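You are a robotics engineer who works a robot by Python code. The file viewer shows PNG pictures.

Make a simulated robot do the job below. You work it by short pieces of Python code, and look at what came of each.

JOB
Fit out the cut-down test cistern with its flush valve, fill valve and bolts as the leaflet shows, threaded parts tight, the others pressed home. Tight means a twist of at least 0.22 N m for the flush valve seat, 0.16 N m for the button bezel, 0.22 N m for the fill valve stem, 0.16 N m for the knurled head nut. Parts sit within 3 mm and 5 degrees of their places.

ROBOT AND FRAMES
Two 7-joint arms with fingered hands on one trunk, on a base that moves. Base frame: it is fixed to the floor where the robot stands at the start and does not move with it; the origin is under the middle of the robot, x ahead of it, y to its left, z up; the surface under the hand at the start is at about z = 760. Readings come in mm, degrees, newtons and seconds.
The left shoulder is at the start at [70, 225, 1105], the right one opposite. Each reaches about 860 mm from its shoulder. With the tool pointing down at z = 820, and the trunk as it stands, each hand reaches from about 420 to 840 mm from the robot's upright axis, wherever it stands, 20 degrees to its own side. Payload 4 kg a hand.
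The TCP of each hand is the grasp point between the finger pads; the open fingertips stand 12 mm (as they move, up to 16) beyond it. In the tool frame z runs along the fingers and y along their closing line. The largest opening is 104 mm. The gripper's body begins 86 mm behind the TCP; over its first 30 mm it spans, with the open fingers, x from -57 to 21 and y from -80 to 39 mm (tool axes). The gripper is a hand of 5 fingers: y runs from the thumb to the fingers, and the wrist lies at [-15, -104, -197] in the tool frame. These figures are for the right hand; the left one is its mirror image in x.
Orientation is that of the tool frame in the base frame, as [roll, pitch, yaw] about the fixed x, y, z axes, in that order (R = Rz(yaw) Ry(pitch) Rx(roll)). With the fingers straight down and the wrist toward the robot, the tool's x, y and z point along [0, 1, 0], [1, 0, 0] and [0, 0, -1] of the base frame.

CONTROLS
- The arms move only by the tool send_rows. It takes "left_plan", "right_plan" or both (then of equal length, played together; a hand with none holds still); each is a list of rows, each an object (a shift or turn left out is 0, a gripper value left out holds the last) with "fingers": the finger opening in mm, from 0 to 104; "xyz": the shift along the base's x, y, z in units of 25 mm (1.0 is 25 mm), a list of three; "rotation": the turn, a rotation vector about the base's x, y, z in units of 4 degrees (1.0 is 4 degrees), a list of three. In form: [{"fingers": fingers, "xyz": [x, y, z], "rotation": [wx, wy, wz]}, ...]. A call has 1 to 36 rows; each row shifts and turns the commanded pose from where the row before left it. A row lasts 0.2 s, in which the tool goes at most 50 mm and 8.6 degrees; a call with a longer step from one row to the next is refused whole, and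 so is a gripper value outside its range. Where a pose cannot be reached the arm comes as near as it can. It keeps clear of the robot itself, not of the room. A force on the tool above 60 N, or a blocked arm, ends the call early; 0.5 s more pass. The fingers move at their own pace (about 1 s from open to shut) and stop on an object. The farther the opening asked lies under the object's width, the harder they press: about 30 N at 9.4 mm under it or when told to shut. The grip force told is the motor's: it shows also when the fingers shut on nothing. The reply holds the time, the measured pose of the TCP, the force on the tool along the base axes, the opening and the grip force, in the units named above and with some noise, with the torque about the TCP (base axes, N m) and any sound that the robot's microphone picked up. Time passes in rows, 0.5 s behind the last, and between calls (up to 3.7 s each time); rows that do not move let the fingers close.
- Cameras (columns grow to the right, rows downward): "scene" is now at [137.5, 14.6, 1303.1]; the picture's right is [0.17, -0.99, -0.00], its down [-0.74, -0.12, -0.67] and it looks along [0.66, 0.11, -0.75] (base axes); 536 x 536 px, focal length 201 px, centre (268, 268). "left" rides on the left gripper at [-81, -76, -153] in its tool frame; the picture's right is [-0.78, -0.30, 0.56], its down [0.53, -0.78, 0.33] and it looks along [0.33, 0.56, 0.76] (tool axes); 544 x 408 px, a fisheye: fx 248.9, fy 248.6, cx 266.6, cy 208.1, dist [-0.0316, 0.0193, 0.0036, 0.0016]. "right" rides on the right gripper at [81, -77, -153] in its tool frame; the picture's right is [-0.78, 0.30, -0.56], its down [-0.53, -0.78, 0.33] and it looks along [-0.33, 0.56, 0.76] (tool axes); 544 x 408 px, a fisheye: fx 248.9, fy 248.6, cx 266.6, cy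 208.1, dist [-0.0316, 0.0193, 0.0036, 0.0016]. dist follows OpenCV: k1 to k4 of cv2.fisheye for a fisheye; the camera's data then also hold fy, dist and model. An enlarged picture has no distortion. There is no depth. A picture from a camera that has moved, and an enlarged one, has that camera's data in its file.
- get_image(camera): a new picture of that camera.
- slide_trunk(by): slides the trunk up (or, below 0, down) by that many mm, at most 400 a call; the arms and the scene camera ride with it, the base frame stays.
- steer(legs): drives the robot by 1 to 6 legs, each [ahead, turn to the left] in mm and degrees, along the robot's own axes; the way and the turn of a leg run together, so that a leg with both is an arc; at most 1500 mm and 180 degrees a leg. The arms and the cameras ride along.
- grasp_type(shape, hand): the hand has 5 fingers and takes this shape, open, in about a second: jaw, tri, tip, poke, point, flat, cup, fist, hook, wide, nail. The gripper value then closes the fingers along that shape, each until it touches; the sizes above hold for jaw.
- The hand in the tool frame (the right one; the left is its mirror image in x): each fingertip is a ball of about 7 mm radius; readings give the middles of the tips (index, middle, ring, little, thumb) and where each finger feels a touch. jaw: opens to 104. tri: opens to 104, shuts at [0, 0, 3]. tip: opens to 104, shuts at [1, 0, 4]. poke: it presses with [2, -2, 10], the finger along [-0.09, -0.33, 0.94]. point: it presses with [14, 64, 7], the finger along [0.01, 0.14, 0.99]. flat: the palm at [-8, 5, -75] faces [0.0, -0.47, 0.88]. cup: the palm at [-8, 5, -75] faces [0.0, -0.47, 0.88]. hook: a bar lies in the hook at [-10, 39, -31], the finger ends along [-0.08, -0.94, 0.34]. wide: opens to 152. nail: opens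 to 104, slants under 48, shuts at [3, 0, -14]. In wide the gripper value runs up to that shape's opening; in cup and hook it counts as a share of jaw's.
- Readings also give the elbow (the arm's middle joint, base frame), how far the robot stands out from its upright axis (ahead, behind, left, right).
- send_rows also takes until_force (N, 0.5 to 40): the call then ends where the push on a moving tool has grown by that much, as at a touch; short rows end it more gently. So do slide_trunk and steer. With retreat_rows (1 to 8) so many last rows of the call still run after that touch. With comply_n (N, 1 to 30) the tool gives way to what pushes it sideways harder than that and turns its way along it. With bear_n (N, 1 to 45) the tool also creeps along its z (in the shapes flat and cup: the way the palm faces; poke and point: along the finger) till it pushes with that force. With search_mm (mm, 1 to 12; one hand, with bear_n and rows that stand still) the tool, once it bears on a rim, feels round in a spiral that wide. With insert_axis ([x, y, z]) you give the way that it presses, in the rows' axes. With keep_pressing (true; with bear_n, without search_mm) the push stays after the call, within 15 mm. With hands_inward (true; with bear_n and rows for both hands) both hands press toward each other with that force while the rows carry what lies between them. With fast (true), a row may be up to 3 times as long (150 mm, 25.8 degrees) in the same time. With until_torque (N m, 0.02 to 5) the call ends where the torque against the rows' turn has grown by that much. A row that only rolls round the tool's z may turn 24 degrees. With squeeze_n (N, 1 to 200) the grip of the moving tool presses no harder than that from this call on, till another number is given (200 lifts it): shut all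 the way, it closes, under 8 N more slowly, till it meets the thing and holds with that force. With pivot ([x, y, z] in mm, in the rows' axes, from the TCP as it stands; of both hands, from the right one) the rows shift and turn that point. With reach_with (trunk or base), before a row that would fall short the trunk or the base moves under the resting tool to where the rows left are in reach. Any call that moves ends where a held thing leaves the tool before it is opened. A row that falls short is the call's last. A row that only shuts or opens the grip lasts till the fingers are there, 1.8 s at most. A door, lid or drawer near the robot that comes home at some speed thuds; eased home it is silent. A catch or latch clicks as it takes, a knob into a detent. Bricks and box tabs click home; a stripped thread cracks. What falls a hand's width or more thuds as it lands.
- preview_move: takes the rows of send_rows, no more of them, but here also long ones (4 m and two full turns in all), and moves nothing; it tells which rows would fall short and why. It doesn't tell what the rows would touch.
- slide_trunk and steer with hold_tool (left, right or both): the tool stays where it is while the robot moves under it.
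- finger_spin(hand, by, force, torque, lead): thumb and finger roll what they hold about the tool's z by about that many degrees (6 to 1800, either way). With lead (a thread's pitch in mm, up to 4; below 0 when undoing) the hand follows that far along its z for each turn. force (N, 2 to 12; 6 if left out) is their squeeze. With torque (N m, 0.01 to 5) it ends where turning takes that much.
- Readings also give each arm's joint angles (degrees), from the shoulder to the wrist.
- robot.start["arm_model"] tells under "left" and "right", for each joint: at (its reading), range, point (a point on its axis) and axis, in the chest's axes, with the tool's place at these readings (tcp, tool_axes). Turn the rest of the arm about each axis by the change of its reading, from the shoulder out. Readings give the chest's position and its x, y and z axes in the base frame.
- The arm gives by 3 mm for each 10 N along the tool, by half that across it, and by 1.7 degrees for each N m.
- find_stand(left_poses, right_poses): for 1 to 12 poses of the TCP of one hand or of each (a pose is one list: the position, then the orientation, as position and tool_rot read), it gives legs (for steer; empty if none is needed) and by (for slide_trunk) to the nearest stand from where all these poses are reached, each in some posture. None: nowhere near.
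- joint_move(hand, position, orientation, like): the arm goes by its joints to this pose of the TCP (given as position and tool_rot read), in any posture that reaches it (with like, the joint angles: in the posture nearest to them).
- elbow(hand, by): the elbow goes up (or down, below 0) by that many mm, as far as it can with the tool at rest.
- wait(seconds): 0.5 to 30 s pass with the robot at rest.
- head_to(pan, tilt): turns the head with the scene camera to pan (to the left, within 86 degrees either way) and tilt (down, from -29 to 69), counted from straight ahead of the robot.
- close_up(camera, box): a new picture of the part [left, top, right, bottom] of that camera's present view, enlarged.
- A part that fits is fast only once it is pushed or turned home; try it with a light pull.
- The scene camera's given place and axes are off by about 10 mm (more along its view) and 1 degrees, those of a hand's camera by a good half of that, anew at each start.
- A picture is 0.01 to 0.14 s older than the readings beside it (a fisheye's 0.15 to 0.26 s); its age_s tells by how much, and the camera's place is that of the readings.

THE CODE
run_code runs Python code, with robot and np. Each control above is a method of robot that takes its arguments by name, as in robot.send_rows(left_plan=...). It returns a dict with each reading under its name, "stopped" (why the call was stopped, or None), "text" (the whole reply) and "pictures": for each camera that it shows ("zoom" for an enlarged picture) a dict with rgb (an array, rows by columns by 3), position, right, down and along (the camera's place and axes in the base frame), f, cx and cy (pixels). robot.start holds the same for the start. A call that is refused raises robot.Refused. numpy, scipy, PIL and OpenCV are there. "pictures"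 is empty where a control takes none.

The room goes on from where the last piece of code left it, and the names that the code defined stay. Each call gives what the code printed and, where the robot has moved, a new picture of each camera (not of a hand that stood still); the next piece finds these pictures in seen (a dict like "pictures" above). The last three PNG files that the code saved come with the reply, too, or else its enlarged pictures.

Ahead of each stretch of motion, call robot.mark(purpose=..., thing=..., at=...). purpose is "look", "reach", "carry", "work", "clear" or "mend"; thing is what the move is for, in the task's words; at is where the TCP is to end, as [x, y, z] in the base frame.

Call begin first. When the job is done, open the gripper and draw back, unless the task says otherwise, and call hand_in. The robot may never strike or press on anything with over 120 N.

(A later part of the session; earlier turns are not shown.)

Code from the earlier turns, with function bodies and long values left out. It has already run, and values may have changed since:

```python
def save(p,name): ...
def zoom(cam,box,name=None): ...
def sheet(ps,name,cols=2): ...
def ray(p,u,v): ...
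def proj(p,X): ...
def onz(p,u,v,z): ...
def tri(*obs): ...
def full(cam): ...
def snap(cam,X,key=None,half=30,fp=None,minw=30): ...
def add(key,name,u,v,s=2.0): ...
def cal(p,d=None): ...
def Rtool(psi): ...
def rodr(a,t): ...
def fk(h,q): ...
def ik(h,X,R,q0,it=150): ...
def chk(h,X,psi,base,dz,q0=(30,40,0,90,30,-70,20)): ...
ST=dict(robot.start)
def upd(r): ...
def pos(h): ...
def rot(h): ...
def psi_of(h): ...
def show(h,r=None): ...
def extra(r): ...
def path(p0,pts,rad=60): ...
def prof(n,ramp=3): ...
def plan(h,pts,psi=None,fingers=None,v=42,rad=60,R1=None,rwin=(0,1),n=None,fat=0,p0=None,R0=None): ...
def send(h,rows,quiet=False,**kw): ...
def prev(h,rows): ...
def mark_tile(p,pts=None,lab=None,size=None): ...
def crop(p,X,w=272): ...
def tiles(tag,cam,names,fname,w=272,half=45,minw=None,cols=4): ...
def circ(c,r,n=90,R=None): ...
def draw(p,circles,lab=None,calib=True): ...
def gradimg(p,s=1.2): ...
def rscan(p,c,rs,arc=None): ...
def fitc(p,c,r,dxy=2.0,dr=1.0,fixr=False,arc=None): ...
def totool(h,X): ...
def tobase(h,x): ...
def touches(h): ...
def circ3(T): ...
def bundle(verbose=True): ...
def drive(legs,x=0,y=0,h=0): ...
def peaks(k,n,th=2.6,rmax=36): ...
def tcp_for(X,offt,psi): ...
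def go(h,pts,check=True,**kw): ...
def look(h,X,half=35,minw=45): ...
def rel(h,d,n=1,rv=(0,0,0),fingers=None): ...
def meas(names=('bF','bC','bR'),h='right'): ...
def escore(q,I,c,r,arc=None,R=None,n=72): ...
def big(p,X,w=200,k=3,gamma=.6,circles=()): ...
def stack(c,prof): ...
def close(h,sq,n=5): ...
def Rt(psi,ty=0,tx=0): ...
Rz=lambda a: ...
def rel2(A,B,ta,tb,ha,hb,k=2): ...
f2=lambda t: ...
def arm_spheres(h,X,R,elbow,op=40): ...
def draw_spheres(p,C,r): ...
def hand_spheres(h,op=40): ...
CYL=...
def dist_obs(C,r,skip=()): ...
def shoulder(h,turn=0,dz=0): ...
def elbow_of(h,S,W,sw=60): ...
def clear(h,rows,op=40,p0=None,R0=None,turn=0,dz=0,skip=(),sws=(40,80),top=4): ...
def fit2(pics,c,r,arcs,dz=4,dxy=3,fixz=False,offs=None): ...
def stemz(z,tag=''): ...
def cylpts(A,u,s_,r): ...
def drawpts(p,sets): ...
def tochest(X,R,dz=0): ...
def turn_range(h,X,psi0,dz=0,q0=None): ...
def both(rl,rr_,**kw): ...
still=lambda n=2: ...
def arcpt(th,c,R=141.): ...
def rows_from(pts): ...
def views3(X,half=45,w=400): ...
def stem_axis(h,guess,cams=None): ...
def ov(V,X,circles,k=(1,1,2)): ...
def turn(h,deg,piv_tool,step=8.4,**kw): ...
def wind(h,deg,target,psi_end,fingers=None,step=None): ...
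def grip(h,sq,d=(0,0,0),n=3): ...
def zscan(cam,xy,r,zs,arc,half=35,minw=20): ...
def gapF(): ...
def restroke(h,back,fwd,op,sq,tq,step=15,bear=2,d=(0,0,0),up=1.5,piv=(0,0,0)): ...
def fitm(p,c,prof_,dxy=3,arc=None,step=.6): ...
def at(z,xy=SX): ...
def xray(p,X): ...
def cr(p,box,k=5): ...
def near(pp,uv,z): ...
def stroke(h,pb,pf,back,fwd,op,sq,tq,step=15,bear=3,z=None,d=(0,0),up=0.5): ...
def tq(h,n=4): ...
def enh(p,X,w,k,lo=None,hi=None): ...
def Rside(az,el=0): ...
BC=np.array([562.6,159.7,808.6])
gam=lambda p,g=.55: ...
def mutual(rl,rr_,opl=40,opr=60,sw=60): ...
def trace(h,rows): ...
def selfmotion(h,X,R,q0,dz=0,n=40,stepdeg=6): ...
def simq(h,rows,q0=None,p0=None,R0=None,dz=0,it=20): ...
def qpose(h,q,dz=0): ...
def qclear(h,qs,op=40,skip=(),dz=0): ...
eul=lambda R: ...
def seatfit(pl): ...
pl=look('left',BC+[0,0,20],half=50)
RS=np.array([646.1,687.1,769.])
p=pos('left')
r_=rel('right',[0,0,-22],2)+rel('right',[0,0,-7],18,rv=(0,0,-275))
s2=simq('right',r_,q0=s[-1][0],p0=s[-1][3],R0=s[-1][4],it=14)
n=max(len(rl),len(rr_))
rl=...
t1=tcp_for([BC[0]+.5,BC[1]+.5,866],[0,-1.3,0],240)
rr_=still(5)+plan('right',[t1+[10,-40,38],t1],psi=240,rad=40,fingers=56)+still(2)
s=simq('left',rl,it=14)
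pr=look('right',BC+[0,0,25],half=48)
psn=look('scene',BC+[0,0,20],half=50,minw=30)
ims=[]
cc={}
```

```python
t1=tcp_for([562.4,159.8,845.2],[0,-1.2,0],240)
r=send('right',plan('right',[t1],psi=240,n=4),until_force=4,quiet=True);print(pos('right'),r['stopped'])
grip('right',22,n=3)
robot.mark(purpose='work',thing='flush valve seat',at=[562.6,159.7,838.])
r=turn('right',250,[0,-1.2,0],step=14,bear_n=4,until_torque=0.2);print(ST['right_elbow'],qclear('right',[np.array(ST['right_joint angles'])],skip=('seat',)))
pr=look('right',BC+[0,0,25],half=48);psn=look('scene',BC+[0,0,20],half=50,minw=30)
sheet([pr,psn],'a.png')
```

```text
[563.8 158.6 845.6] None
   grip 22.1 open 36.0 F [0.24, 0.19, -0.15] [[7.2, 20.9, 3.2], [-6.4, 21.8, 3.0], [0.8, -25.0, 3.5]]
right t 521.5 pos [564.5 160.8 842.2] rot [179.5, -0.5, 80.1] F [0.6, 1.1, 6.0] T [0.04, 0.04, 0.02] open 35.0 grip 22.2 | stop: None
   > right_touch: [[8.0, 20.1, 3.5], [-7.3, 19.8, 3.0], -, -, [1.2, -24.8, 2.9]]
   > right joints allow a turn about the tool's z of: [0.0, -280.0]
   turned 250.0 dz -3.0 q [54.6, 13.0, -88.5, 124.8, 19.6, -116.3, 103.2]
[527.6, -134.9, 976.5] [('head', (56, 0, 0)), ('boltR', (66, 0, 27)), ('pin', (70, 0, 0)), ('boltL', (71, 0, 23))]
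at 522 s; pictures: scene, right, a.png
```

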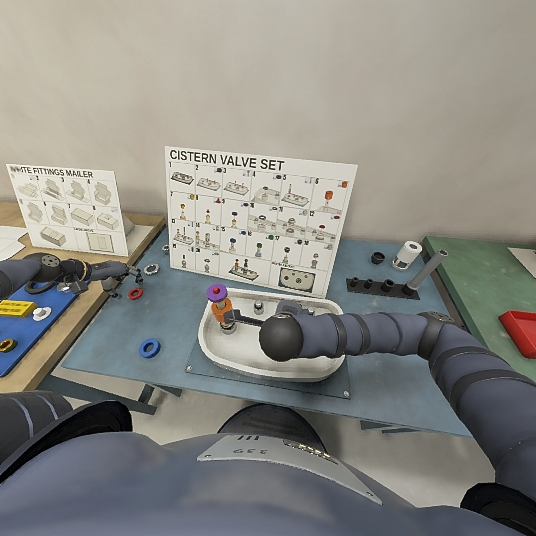

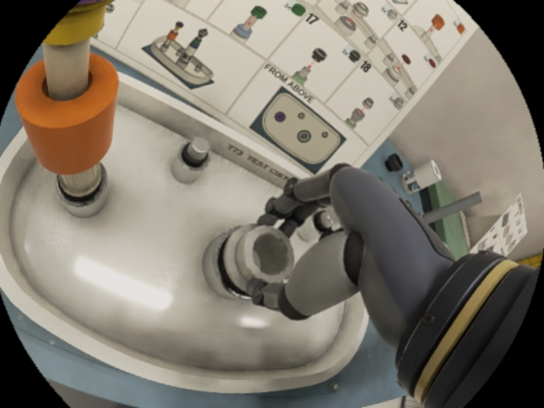

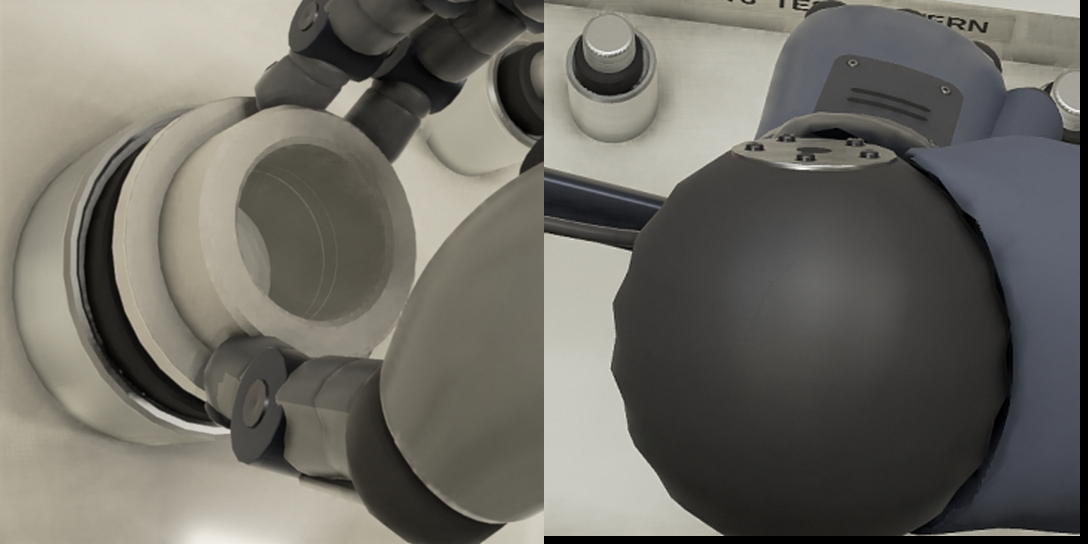

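```python
def topz(pp,z0,prof_,xy):
    s1,q=fitm(pp,[xy[0],xy[1],z0],prof_,dxy=4);o=np.array(cal(pp)['position']);d=s1-o
    t=((np.array(xy)-o[:2])@d[:2])/(d[:2]@d[:2]);X=o+t*d
    return X.round(1),round(q,1)
SP=[(-1,16.1),(-1,23.6)]
print(topz(pr,843,SP,(562.8,159.9)))
def strokecheck(h,back,fwd):
    r_=rel(h,[0,0,0],int(np.ceil(back/22)),rv=(0,0,back))+rel(h,[0,0,0],int(np.ceil(fwd/14)),rv=(0,0,-fwd));s=simq(h,r_,it=14)
    c=qclear(h,[t[0] for t in s],op=56,skip=('seat',));print('   sim err',max(t[1] for t in s).round(1),c[:2]);return c[0][1][0]
if strokecheck('right',250,245)>12:
    r=stroke('right',[0,-1.2,0],[0,-1.2,0],250,245,54,22,0.18,z=843,step=14,bear=3)
    pr=look('right',BC+[0,0,25],half=48);print(topz(pr,842,SP,(562.8,159.9)),ST['right_elbow']);sheet([pr],'a.png',1)
```

```text
(array([564.1, 160.8, 847.6]), np.float64(4.1))
   sim err 0.0 [('head', (33, 11, 4)), ('pin', (42, 11, 3))]
   wound back: pos [562.3 158.  840.2] psi -120.0 F [-0.1, -0.2, -0.2] touch None None
   grip 22.0 open 39.4 F [-0.11, -0.19, 0.1] [[8.4, 20.4, 4.3], [-7.9, 19.2, 2.6], [1.3, -25.0, 3.1]]
right t 531.2 pos [565.6 160.2 842.3] rot [179.6, -0.3, 84.8] F [1.5, -0.3, 2.6] T [-0.04, -0.02, 0.03] open 34.5 grip 22.3 | stop: None
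   > right_touch: [[8.3, 20.2, 4.2], [-7.2, 18.9, 3.3], -, -, [1.2, -25.7, 3.6]]
   > right joints allow a turn about the tool's z of: [0.0, -280.0]
   turned 245.2 dz -1.9 q [44.0, 13.4, -79.5, 126.2, 9.5, -116.2, 87.2]
(array([563. , 160.1, 843.5]), np.float64(4.6)) [493.3, -136.8, 932.5]
at 531 s; pictures: scene, right, a.png
```

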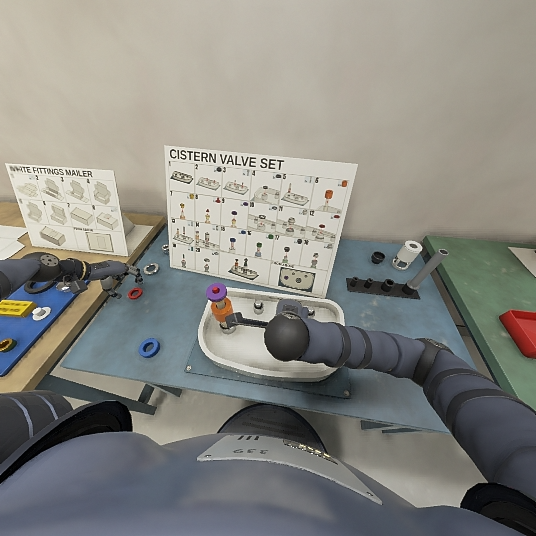

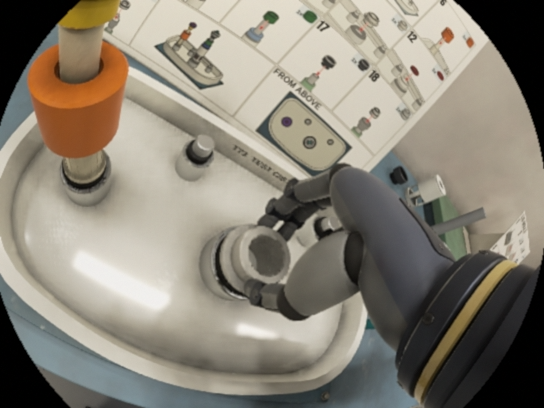

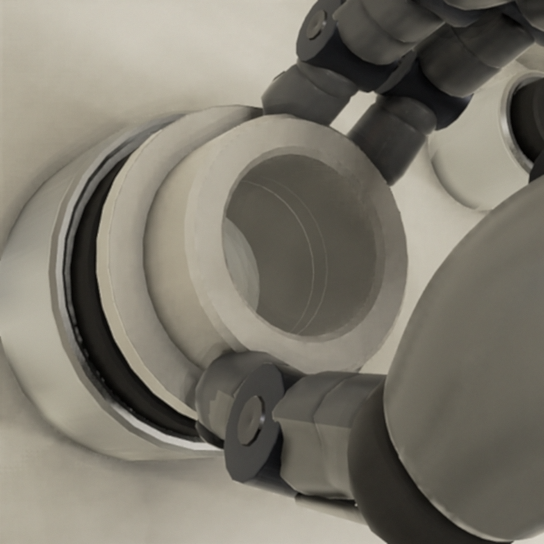

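```python
def seatz(pp):
    o=np.array(cal(pp)['position']);az=np.degrees(np.arctan2(o[1]-BC[1],o[0]-BC[0]))
    b,q=fitm(pp,BC,[(0,33,(az-65,az+65)),(0,31.5,(az-65,az+65)),(-19,33.2,(az-50,az+50))][:2],dxy=3)
    X,q2=topz(pp,842,SP,b[:2]);return b.round(1),X,draw(pp,[(b,33),(X-[0,0,1],23.6),(X-[0,0,1],16.1)])
b,X,im0=seatz(pr);print(b,X)
def stroke(h,pb,pf,back,fwd,op,sq,tq,step=15,bear=3,z=None,d=(0,0),up=1.0):
    piv=[float(x) for x in rot(h)@np.array(pb,float)]
    dz=0 if z is None else z-pos(h)[2]-up+0.4*max(0,ST[h+'_contact_force'][2])
    rows=rel(h,[0,0,up],1,fingers=op)+rel(h,[d[0],d[1],dz],int(np.ceil(back/22)),rv=(0,0,back))
    t=robot.preview_move(**{h+'_plan':rows})['text']
    if not t.startswith('every row is in reach'): print('NOT SENT',t[:400]);return None
    rows=rows[:1]+[{'fingers':op}]+rows[1:]
    r=send(h,rows,quiet=True,pivot=piv)
    print('   wound back: pos',pos(h),'psi',round(psi_of(h),1),'F',ST[h+'_contact_force'],'touch',r.get(h+'_touch'),r['stopped'],'elbow',ST[h+'_elbow'])
    if r['stopped']: return r
    e=0 if z is None else z-pos(h)[2]
    grip(h,sq,d=(0,0,e*.7) if abs(e)>1.8 else (0,0,0),n=3)
    return turn(h,fwd,list(pf),step=step,bear_n=bear,until_torque=tq)
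if strokecheck('right',250,230)>12:
    r=stroke('right',[0,-1.8,0],[0,-1.8,0],250,230,54,22,0.18,z=841,step=14,bear=3)
    pr=look('right',BC+[0,0,25],half=48);b,X,im1=seatz(pr);print(b,X,ST['right_elbow']);sheet([im0,im1],'a.png')
```

```text
[563.5 159.6 808.6] [563.4 159.5 842.5]
   sim err 0.0 [('head', (32, 11, 4)), ('pin', (38, 11, 3))]
   wound back: pos [560.4 158.  841.1] psi -114.6 F [0.8, -0.6, -0.9] touch None None elbow [585.1, -43.7, 1094.3]
   grip 15.6 open 37.0 F [-0.36, -0.77, 0.09] [[8.2, 19.0, 4.2], [-7.6, 19.6, 4.6], [0.1, -27.7, 3.6]]
right t 540.4 pos [566.3 160.  837.8] rot [179.2, -0.6, 104.8] F [4.3, 0.0, 3.2] T [-0.01, -0.06, 0.03] open 34.0 grip 22.4 | stop: None
   > right_touch: [[7.6, 18.4, 4.2], [-6.8, 18.6, 3.6], -, -, [0.6, -25.5, 2.6]]
   > right joints allow a turn about the tool's z of: [20.0, -260.0]
   turned 230.5 dz -2.8 q [42.3, 20.8, -76.9, 129.8, 12.3, -100.4, 69.5]
[564.3 159.7 808.6] [564.2 159.5 841.1] [475.9, -177.4, 932.8]
at 540 s; pictures: scene, right, a.png
```

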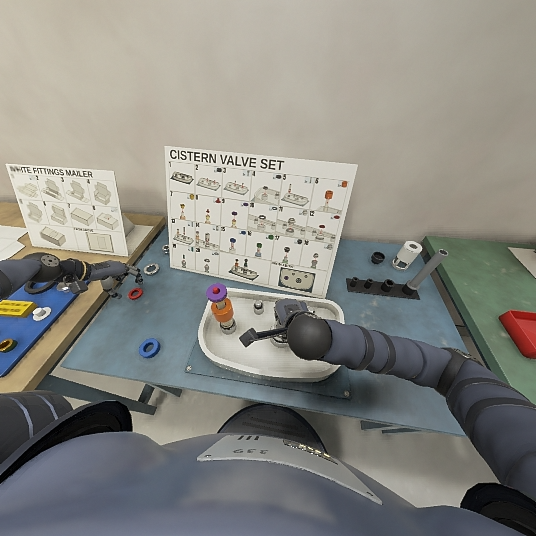

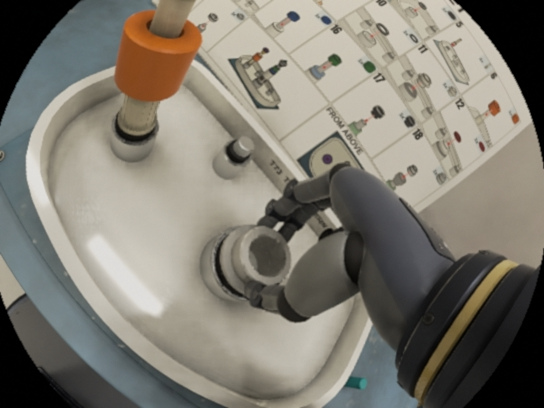

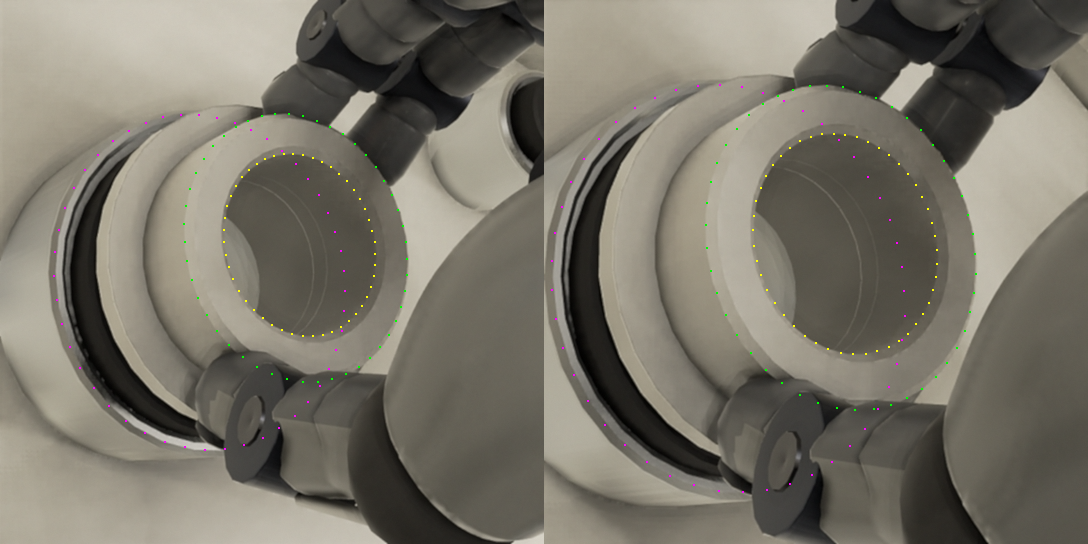

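```python
r=stroke('right',[0,-1.8,0],[0,-2.6,0],230,235,54,22,0.18,z=839.5,step=14,bear=3,d=(0.5,0))
pr=look('right',BC+[0,0,25],half=48);b,X,im1=seatz(pr);print(b,X,ST['right_elbow']);sheet([im1],'a.png',1)
```

```text
wound back: pos [560.  157.7 841.1] psi -114.7 F [0.0, 0.1, -0.8] touch None None elbow [585.4, -42.2, 1101.7]
   grip 15.9 open 37.5 F [0.27, 0.18, 0.11] [[8.2, 19.7, 3.7], [-5.6, 18.6, 3.8], [-0.2, -26.5, 2.8]]
right t 548.8 pos [566.4 160.6 838.1] rot [179.7, -0.4, 99.9] F [3.2, -1.9, 3.7] T [-0.05, 0.03, 0.03] open 35.1 grip 22.4 | stop: None
   > right_touch: [[7.3, 20.1, 4.2], [-8.5, 19.3, 3.5], -, -, [-0.9, -25.8, 3.2]]
   > right joints allow a turn about the tool's z of: [10.0, -260.0]
   turned 235.2 dz -2.5 q [44.4, 19.0, -79.0, 128.9, 12.6, -104.5, 75.6]
[563.9 157.6 808.6] [564.6 158.5 838.4] [488.5, -165.5, 936.1]
at 549 s; pictures: scene, right, a.png
```

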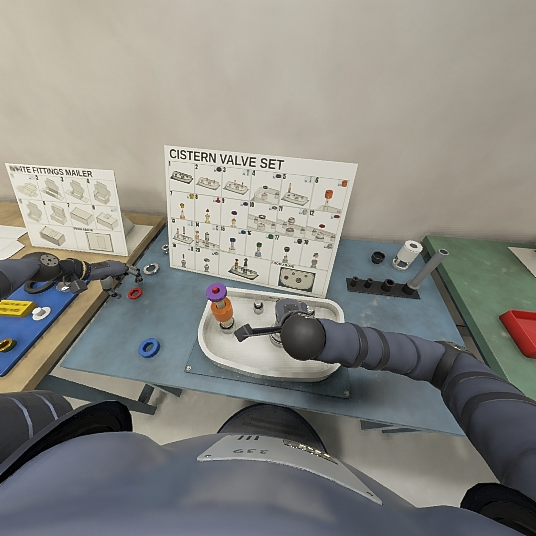

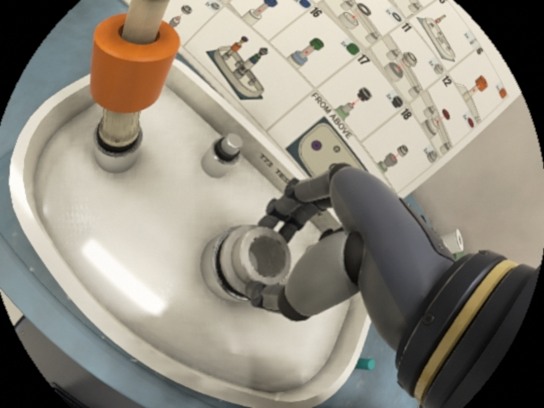

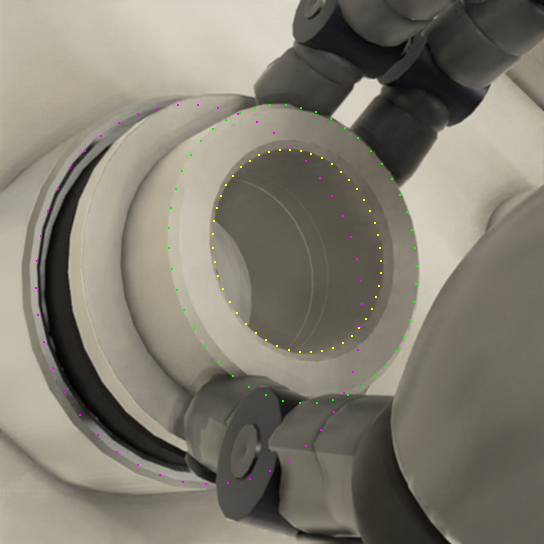

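```python
r=stroke('right',[0,-2.6,0],[0,-2.8,0],235,235,54,24,0.17,z=838,step=10,bear=3,d=(0.8,-0.3))
pr=look('right',BC+[0,0,25],half=48);b,X,im1=seatz(pr);print(b,X,ST['right_elbow']);sheet([im1],'a.png',1)
```

```text
wound back: pos [562.1 158.7 839.8] psi -114.7 F [-0.1, 0.1, 0.1] touch None None elbow [584.3, -44.5, 1089.6]
   grip 16.9 open 36.2 F [-0.08, 0.49, 0.01] [[6.5, 20.1, 3.8], [-7.4, 19.0, 3.6], [0.0, -24.6, 2.7]]
right t 556.2 pos [562.  162.3 838. ] rot [180.0, -0.5, -129.4] F [1.8, -0.4, 1.3] T [0.02, -0.04, 0.18] open 33.4 grip 23.6 | stop: stopped in row 12 (right hand): the torque grew by the amount asked; the commanded pose is now the measured one
   > right_touch: [[8.3, 19.3, 3.8], [-8.1, 17.7, 4.1], -, -, [-2.1, -26.1, 2.9]]
   > right joints allow a turn about the tool's z of: [140.0, -130.0]
   > stopped in row 12 (right hand): the torque grew by the amount asked; the commanded pose is now the measured one
   turned 104.5 dz 0.8 q [65.2, 21.8, -81.6, 98.4, 101.8, -78.2, -69.9]
[565.1 161.7 808.6] [565.4 161.7 838.3] [545.9, -183.5, 1032.2]
at 556 s; pictures: scene, right, a.png
```

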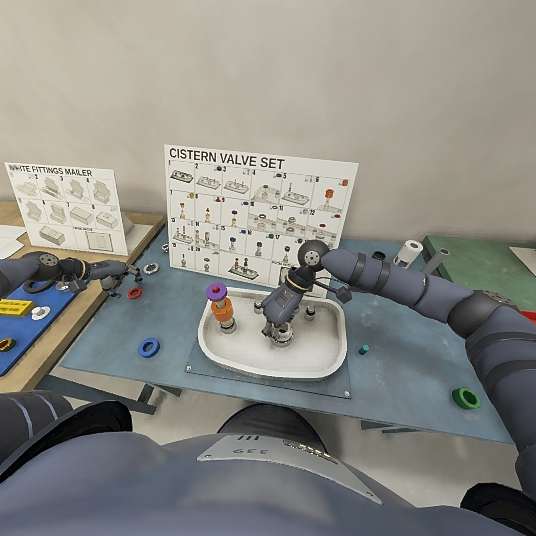

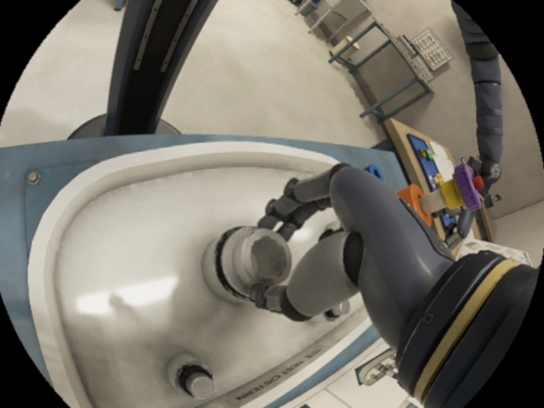

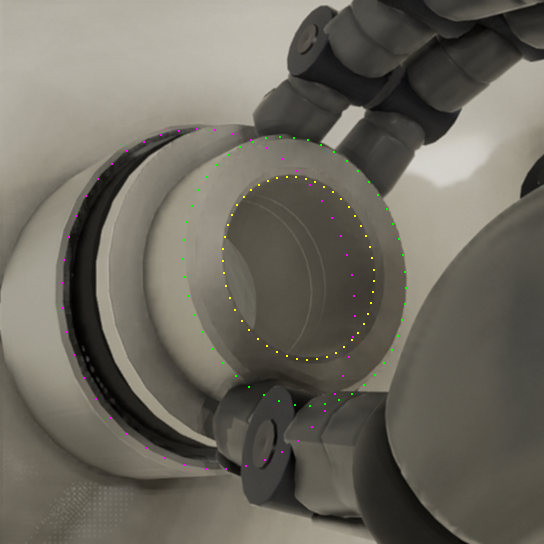

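```python
r=turn('right',30,[0,-2.8,0],step=2.5,until_torque=0.13,squeeze_n=28)
for i in range(3):
    r=upd(robot.wait(seconds=0.5));print(ST['right_torque'],ST['right_contact_force'],ST['right_finger_force'],touches('right'),[l for l in r['text'].split('\n') if 'heard' in l])
```

```text
right t 557.4 pos [562.2 162.3 838.2] rot [179.9, -0.3, -135.0] F [1.9, -0.4, 0.4] T [0.04, 0.01, 0.4] open 31.6 grip 28.3 | stop: stopped in row 4 (right hand): the torque grew by the amount asked; the commanded pose is now the measured one
   > right_touch: [[8.2, 19.6, 4.7], [-7.5, 18.6, 4.1], -, -, [-2.8, -26.0, 2.4]]
   > right joints allow a turn about the tool's z of: [140.0, -140.0]
   > stopped in row 4 (right hand): the torque grew by the amount asked; the commanded pose is now the measured one
   turned 5.6 dz 0.2 q [64.5, 23.4, -81.1, 100.4, 100.1, -75.3, -64.8]
[0.01, 0.01, 0.45] [2.6, -0.3, 0.4] 28.3 [[7.7, 18.6, 3.9], [-7.6, 18.1, 3.5], [-2.2, -25.4, 3.0]] []
[0.01, 0.0, 0.46] [2.0, -0.5, 0.4] 28.1 [[7.9, 18.7, 3.9], [-7.9, 18.4, 4.0], [-2.0, -26.5, 3.3]] []
[0.01, -0.02, 0.43] [2.2, 0.6, 0.9] 27.8 [[7.9, 19.0, 4.1], [-8.0, 18.2, 4.4], [-2.2, -26.0, 2.6]] []
at 559 s; pictures: scene, right
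```

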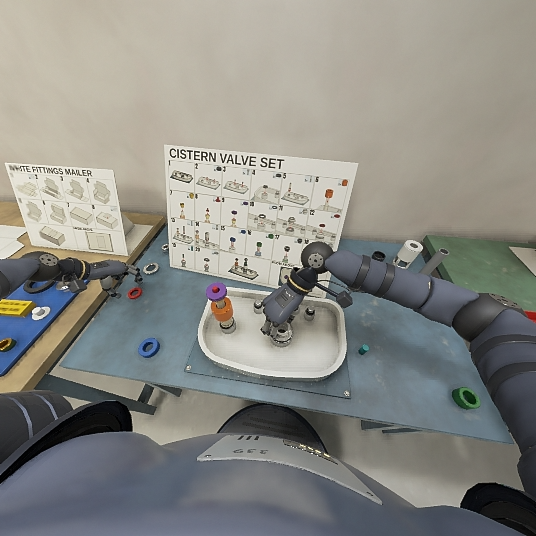

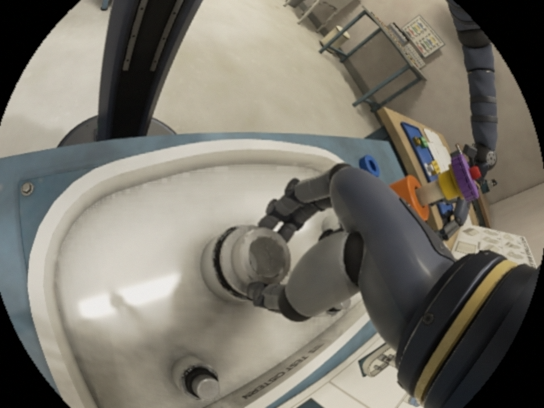

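```python
CYL['seat']=(562.6,159.7,24,838.5)
pl=look('left',RS,half=40)
c1,r1,s1=fitc(pl,RS,22.3,dxy=3,dr=1);c2,r2,s2=fitc(pl,RS,13.3,dxy=3,dr=1);print(c1,r1,s1,c2,r2,s2)
TB=np.array([802.8,-270.7,958.4]);p=pos('right')
rr_=[{'fingers':54}]*2+plan('right',[p+[0,0,70],[650,0,965],TB+[-14,25,55],TB+[0,0,26]],psi=60,rad=50,fingers=40,fat=.4,rwin=(.1,1))+still(2)
s=simq('right',rr_,it=14);print(len(rr_),s[-1][0].round(),s[-1][2].round(),max(t[1] for t in s).round(1),qclear('right',[t[0] for t in s],op=54,skip=('seat',)))
sheet([draw(pl,[(c1,r1),(c2,r2)])],'a.png',1)
```

```text
[648.06 685.15 769.  ] 22.346171460571156 6.298453019398191 [648.07 685.14 769.  ] 13.365584298313877 6.049900997758368
21 [ 79.  56. -65.  57. 108. -82. -61.] [ 458. -340. 1131.] 0.0 [('tube', (23, 18, 23)), ('boltR', (57, 1, 21)), ('float', (71, 0, 14)), ('boltL', (73, 1, 17))]
at 559 s; pictures: a.png
```

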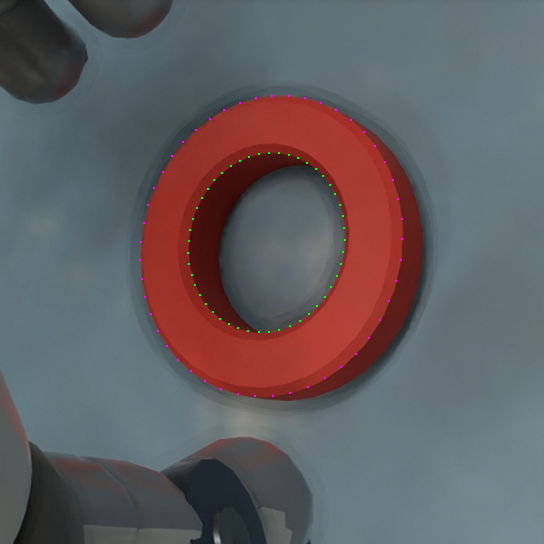

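```python
CAMT={'left':np.array([-81,-76,-153.]),'right':np.array([81,-77,-153.])}
def tcp_pic(pp): return np.array(pp['position'])-rot(pp['cam'])@CAMT[pp['cam']]
print(tcp_pic(pl),pos('left'))
d=tcp_for([c1[0],c1[1],773.0],[0,-1.2,0],-25)-tcp_pic(pl);print(d)
d[2]=773.0-803.1
u=prof(6);rl=[{'xyz':[float(x) for x in d*(u[i+1]-u[i])/25],'fingers':54} for i in range(6)]
rl=still(len(rr_)-len(rl)-1)+rl
robot.mark(purpose='reach',thing='red seal ring',at=[648.,685.,773.])
r=both(rl,rr_)
grip('left',10,n=3);show('left')
pl=look('left',RS,half=40);pr=look('right',TB,half=30);psn=look('scene',TB,half=30,minw=25)
sheet([pl,pr,psn],'a.png',3)
```

```text
[644.22 688.41 802.38] [644.3 689.3 803.3]
[  4.93  -3.77 -29.38]
left t 564.2 pos [648.6 683.5 772.1] rot [-179.5, -0.2, 65.4] F [-0.3, -0.6, 0.6] T [-0.02, -0.01, -0.01] open 54.2 grip 0.1 | stop: None
right t 564.2 pos [ 802.4 -270.9  984.9] rot [179.9, -0.3, 149.6] F [-0.3, 0.4, -0.4] T [0.01, -0.02, 0.03] open 40.6 grip 0.1 | stop: None
   > left_touch: [-, [13.5, 33.1, 11.9], -, -, -]
   > left joints allow a turn about the tool's z of: [130.0, 0.0]
   > right joints allow a turn about the tool's z of: [210.0, -30.0]
   grip 7.3 open 37.6 F [0.11, -0.04, 0.82] [[-7.8, 20.3, 4.2], [6.8, 20.1, 5.4], [-0.8, -22.2, 3.2]]
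left t 566.0 pos [648.5 683.6 771.8] rot [-179.5, -0.1, 65.4] F [-0.1, -0.5, 0.0] T [-0.04, 0.02, 0.02] open 37.6 grip 7.3 | stop: None
at 566 s; pictures: scene, right, left, a.png
```

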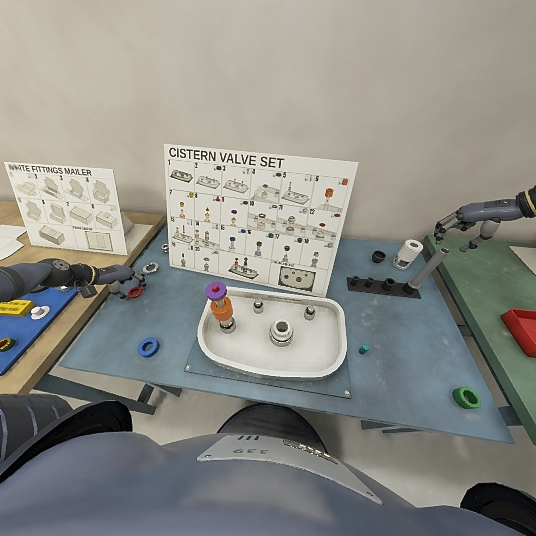

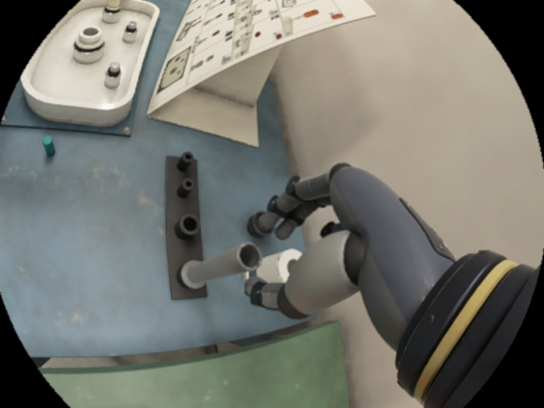

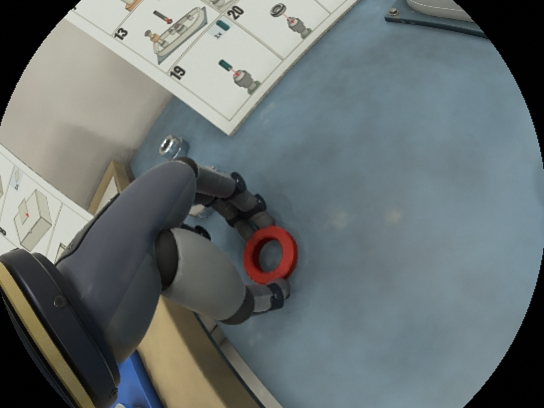

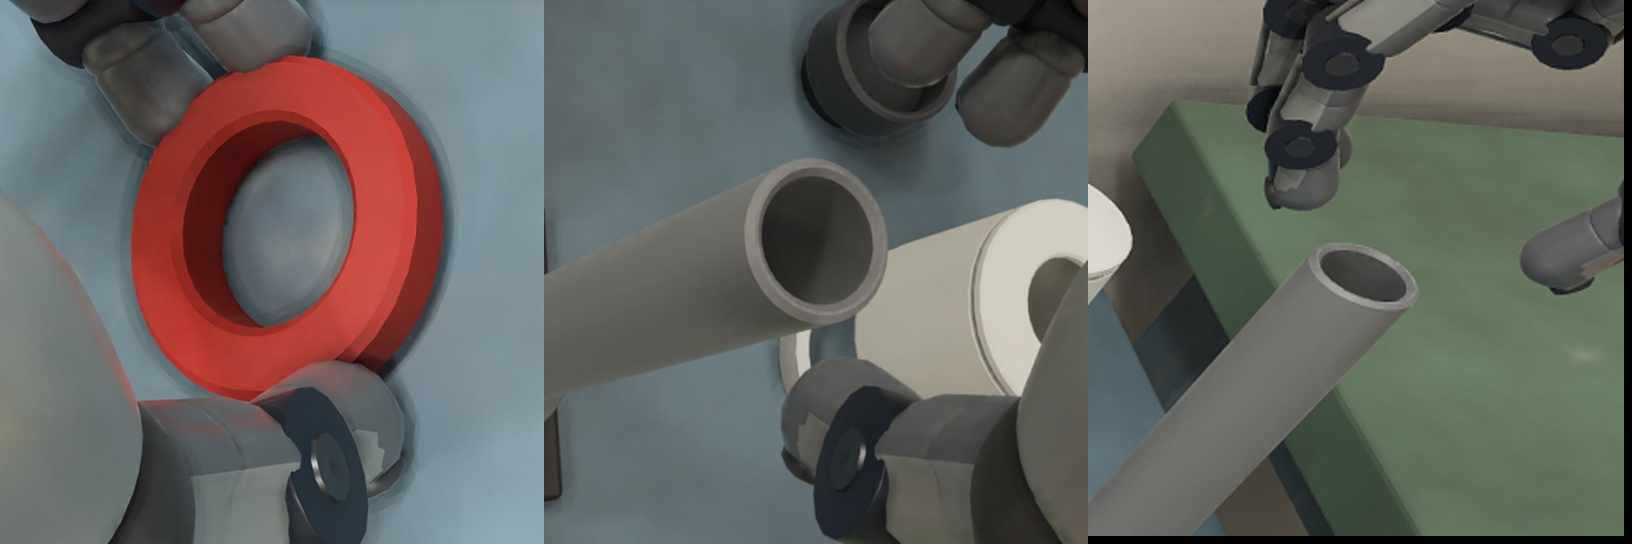

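```python
c1,r1,s1=fitc(pl,[647.5,684.5,769],22.3,dxy=3,dr=.5);c2,r2,s2=fitc(pl,[647.5,684.5,769],13.3,dxy=3,dr=.5);print(c1,r1,c2,r2)
offr=rot('left').T@((c1+c2)/2-tcp_pic(pl));print(offr,ST['left_joint angles'])
p=pos('left');opts={}
for psiE in (-25,-40,-55):
    t1=tcp_for([BC[0],BC[1],858],[offr[0],offr[1],0],psiE)
    rl=plan('left',[p+[5,-10,110],[700,480,935],[712,300,945],[650,185,935],t1+[4,1,40],t1],psi=psiE,rad=55,rwin=(.3,.9))+still(2)
    s=simq('left',rl,it=14);opts[psiE]=rl
    print(psiE,len(rl),s[-1][0].round(),s[-1][2].round(),max(t[1] for t in s).round(1),qclear('left',[t[0] for t in s],op=38,skip=('seat',)),robot.preview_move(left_plan=rl)['text'][:120])
```

```text
[650.86 684.63 769.  ] 22.52090306532763 [650.89 684.64 769.  ] 13.485633034194663
[0.91 1.99 3.77] [99.0, 86.7, -135.0, 83.5, 135.0, -26.8, -60.3]
-25 23 [  93.   24. -117.  136.   34.  -75.  103.] [ 581.  487. 1165.] 0.0 [('head', (58, 14, 19)), ('boltR', (71, 20, 23)), ('pin', (71, 13, 19)), ('stem', (77, 13, 20))] every row is in reach
left fingertips at the last pose, as now bent (base frame): [[579.0, 142.0, 855.0], [587.0, 158.0,
-40 23 [  92.   30. -116.  136.   33.  -63.   85.] [ 567.  521. 1160.] 0.0 [('head', (57, 14, 19)), ('pin', (68, 22, 30)), ('boltR', (72, 20, 23)), ('float', (76, 22, 7))] every row is in reach
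left fingertips at the last pose, as now bent (base frame): [[574.0, 138.0, 855.0], [586.0, 152.0,
-55 23 [  92.   35. -116.  134.   39.  -50.   65.] [ 554.  544. 1160.] 0.0 [('head', (45, 20, 4)), ('pin', (58, 22, 29)), ('stem', (65, 20, 4)), ('boltR', (72, 20, 26))] every row is in reach
left fingertips at the last pose, as now bent (base frame): [[568.0, 136.0, 855.0], [583.0, 146.0,
at 566 s; pictures: scene
```

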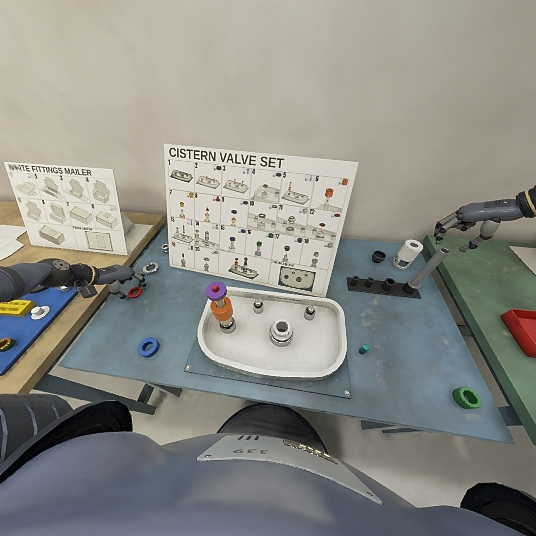

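```python
t1=tcp_for([BC[0],BC[1],857],[0.3,0.5,0],-58)
rl=plan('left',[p+[5,-10,110],[700,480,935],[712,300,945],[650,185,935],t1+[4,1,40],t1],psi=-58,rad=55,rwin=(.3,.9))+still(2)
robot.mark(purpose='carry',thing='red seal ring',at=[562.6,159.7,850.])
r=send('left',rl);print(ST['left_joint angles'],ST['left_elbow'])
pl=look('left',BC+[0,0,38],half=42);psn=look('scene',BC+[0,0,35],half=42,minw=30)
def relfit(pp,held,hp,tgt,tp,dxy=3.5):
    a,qa=fitm(pp,held,hp,dxy=dxy);b,qb=fitm(pp,tgt,tp,dxy=dxy)
    print(pp['cam'],'held',a.round(1),round(qa,1),'target',b.round(1),round(qb,1),'move',(b-a).round(1))
    return a,b,big(pp,(a+b)/2,w=540 if pp['cam']!='scene' else 536,k=1,gamma=.75,circles=[(a+[0,0,e[0]],e[1]) for e in hp]+[(b+[0,0,e[0]],e[1]) for e in tp])
ST_=np.array([BC[0],BC[1],838.3]);o=[]
for pp in (pl,psn):
    cp_=np.array(cal(pp)['position']);az=np.degrees(np.arctan2(cp_[1]-BC[1],cp_[0]-BC[0]))
    o.append(relfit(pp,tobase('left',[0.3,0.5,3.5]),[(0,22.4),(0,13.4)],ST_,[(-1,23.6,(az-60,az+60)),(-16.4,30,(az-60,az+60)),(-29.7,33,(az-60,az+60))]))
sheet([t[2] for t in o],'a.png')
```

```text
left t 570.7 pos [560.3 162.9 859.4] rot [179.9, -0.1, 32.2] F [0.4, 0.0, -0.1] T [-0.05, 0.02, 0.0] open 35.4 grip 10.3 | stop: None
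   > left_mean force: [-0.24, -0.23, -0.21]
   > left_touch: [[-8.5, 20.2, 4.0], [7.4, 20.3, 4.3], -, -, [-1.7, -21.6, 2.3]]
   > right_mean force: [-0.55, 0.04, 0.12]
   > left joints allow a turn about the tool's z of: [30.0, -110.0]
[85.2, 38.1, -110.0, 132.7, 40.4, -50.5, 55.1] [542.2, 560.8, 1136.1]
left held [562.9 162.2 855.9] 4.6 target [559.  161.7 838.3] 5.2 move [ -3.9  -0.6 -17.6]
scene held [559.4 162.2 855.9] 4.6 target [564.9 160.7 838.3] 6.3 move [  5.5  -1.5 -17.6]
at 571 s; pictures: scene, left, a.png
```

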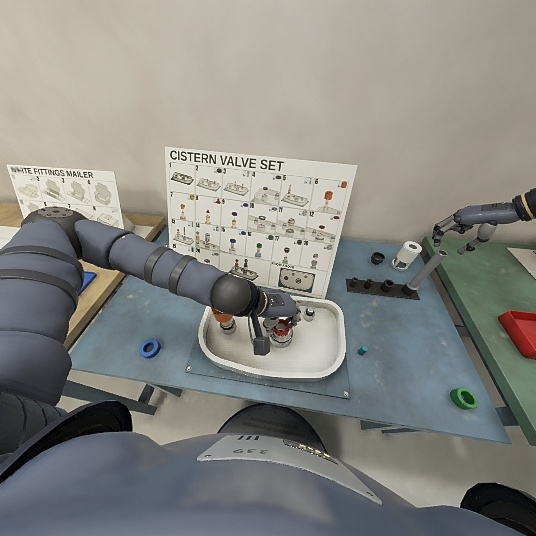

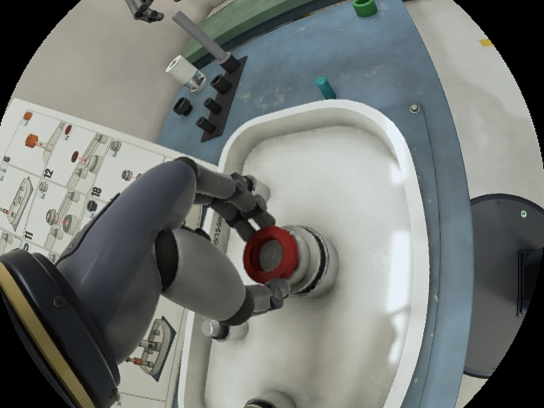

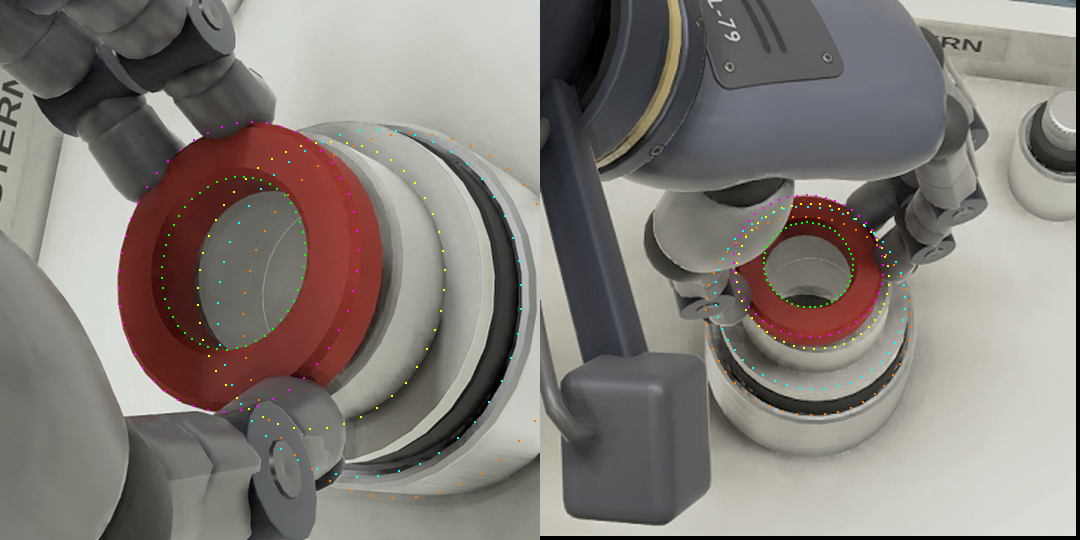

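```python
SPF=[(837.3,23.6),(824.7,23.6),(823.7,30),(819,30),(808.6,33)]
ims=[]
for pp in (pl,psn):
    cp_=np.array(cal(pp)['position']);az=np.degrees(np.arctan2(cp_[1]-BC[1],cp_[0]-BC[0]))
    b,qb=fitm(pp,BC,[(z-808.6,r_,(az-70,az+70)) for z,r_ in SPF],dxy=2.4);print(b,qb)
    ims.append(big(pp,BC+[0,0,25],w=400,k=2,gamma=.9,circles=stack(b,SPF)))
sheet(ims,'a.png')
```

```text
[564.91 160.18 808.6 ] 5.119819500684606
[562.48 159.4  808.6 ] 5.591022424824739
at 571 s; pictures: a.png
```

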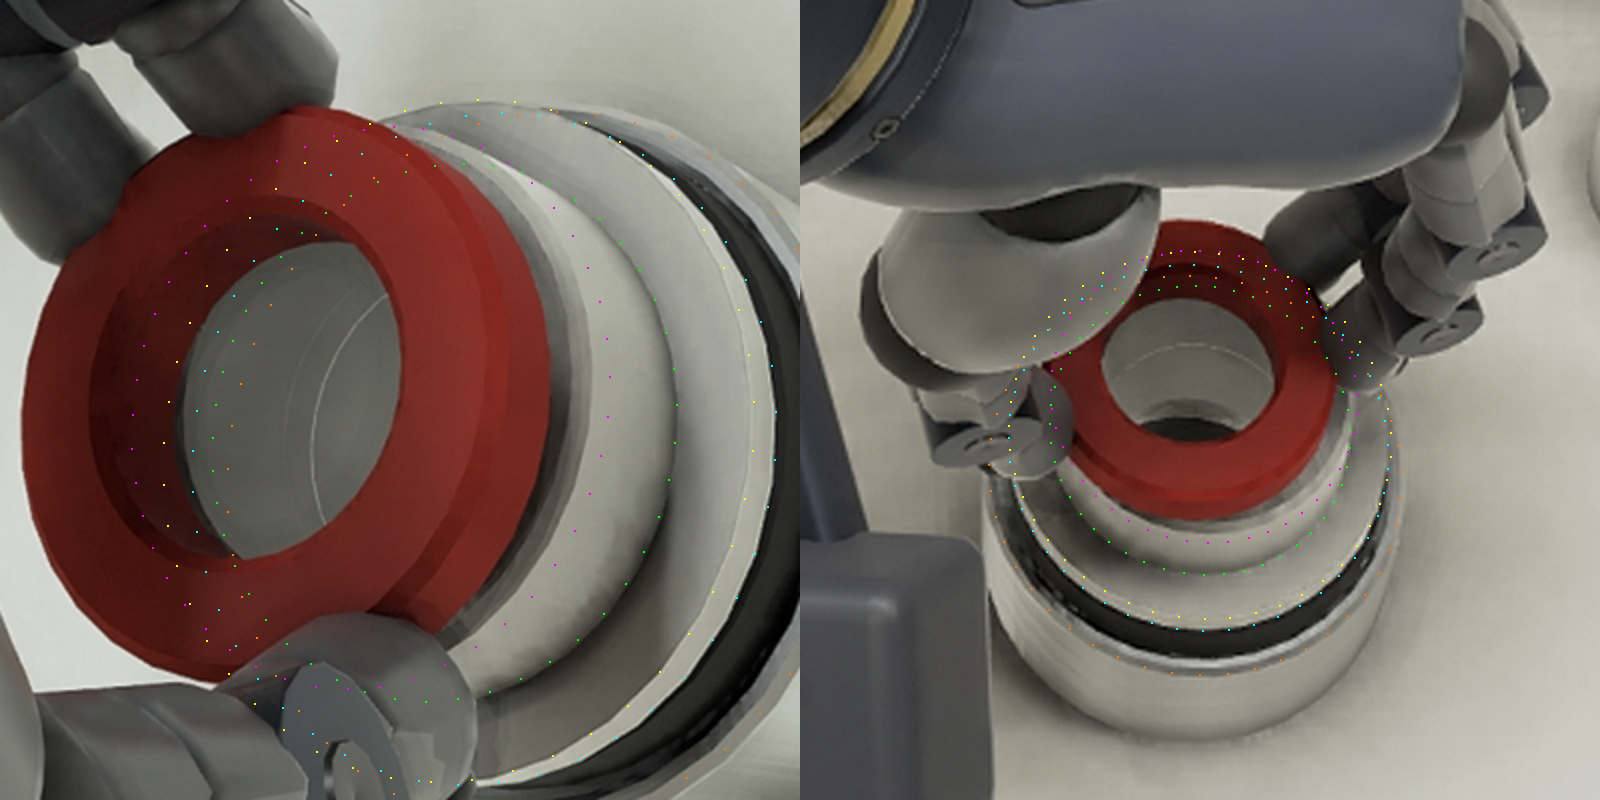

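```python
r=send('left',rel('left',[2.6,-2.4,-3],1)+rel('left',[0,0,-10],4),until_force=3)
r=send('left',still(4),bear_n=5)
pl=look('left',BC+[0,0,33],half=40);psn=look('scene',BC+[0,0,33],half=38,minw=25)
sheet([gam(pl,.8),gam(psn,.8)],'a.png')
```

```text
left t 572.3 pos [565.  160.  849.5] rot [179.8, -0.1, 32.2] F [0.1, 0.1, 1.6] T [-0.04, -0.03, -0.04] open 35.1 grip 10.3 | stop: stopped in row 5 (left hand): the force on the tool changed by as much as was asked; the commanded pose now lies on the row's line, as far along as the tool got
   > left_touch: [[-6.6, 19.7, 3.9], [6.5, 20.2, 3.9], -, -, [-1.6, -22.6, 2.4]]
   > left joints allow a turn about the tool's z of: [30.0, -120.0]
   > stopped in row 5 (left hand): the force on the tool changed by as much as was asked; the commanded pose now lies on the row's line, as far along as the tool got
left t 573.3 pos [565.  159.9 849. ] rot [179.8, -0.1, 32.2] F [0.0, 1.6, 5.9] T [0.04, 0.01, -0.02] open 35.1 grip 10.1 | stop: None
   > left_mean force: [0.19, 1.45, 4.11]
   > left_touch: [[-6.8, 20.1, 4.6], [6.8, 19.1, 3.8], -, -, [0.0, -21.9, 2.8]]
   > right_mean force: [-0.18, 0.02, 0.01]
   > left joints allow a turn about the tool's z of: [30.0, -120.0]
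at 573 s; pictures: scene, left, a.png
```

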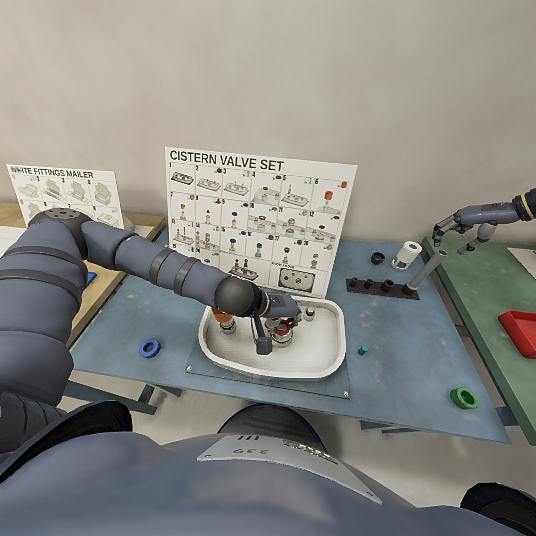

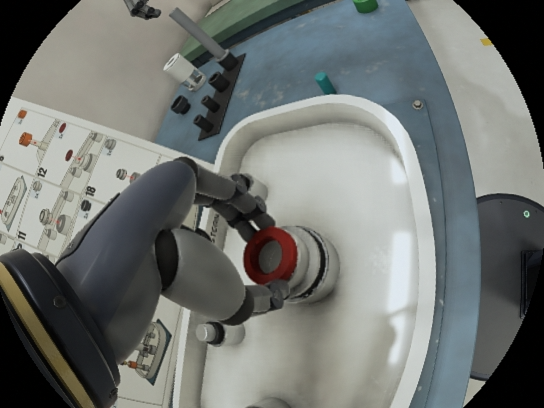

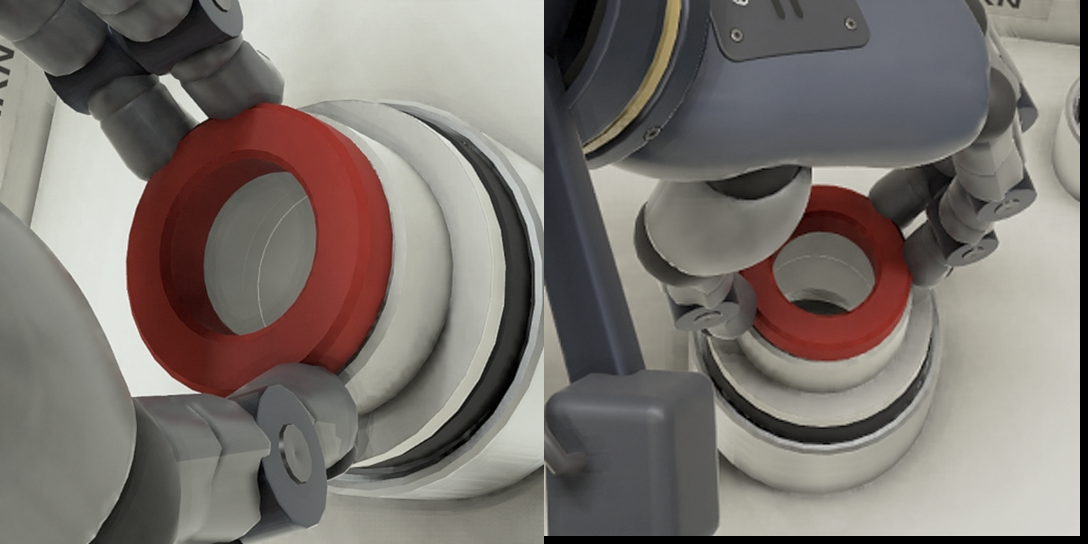

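```python
ims=[]
SPF=[(824.7,23.6),(823.7,30),(819,30),(808.6,33)]
for pp in (pl,psn):
    cp_=np.array(cal(pp)['position']);az=np.degrees(np.arctan2(cp_[1]-BC[1],cp_[0]-BC[0]))
    b,qb=fitm(pp,BC+[1,0,0],[(z-808.6,r_,(az-85,az+85)) for z,r_ in SPF],dxy=2.4)
    a,qa=fitm(pp,[563.5,159.7,846],[(0,22.4),(0,13.4)],dxy=3);print(a.round(1),b.round(1),(b-a).round(1))
    ims.append(big(pp,BC+[0,0,30],w=400,k=2,gamma=.9,circles=stack(b,SPF)+[(a,22.4),(a,13.4)]))
sheet(ims,'a.png')
```

```text
[565.4 159.  846. ] [563.9 159.6 808.6] [ -1.5   0.6 -37.4]
[563.8 159.4 846. ] [562.5 159.6 808.6] [ -1.3   0.2 -37.4]
at 573 s; pictures: a.png
```

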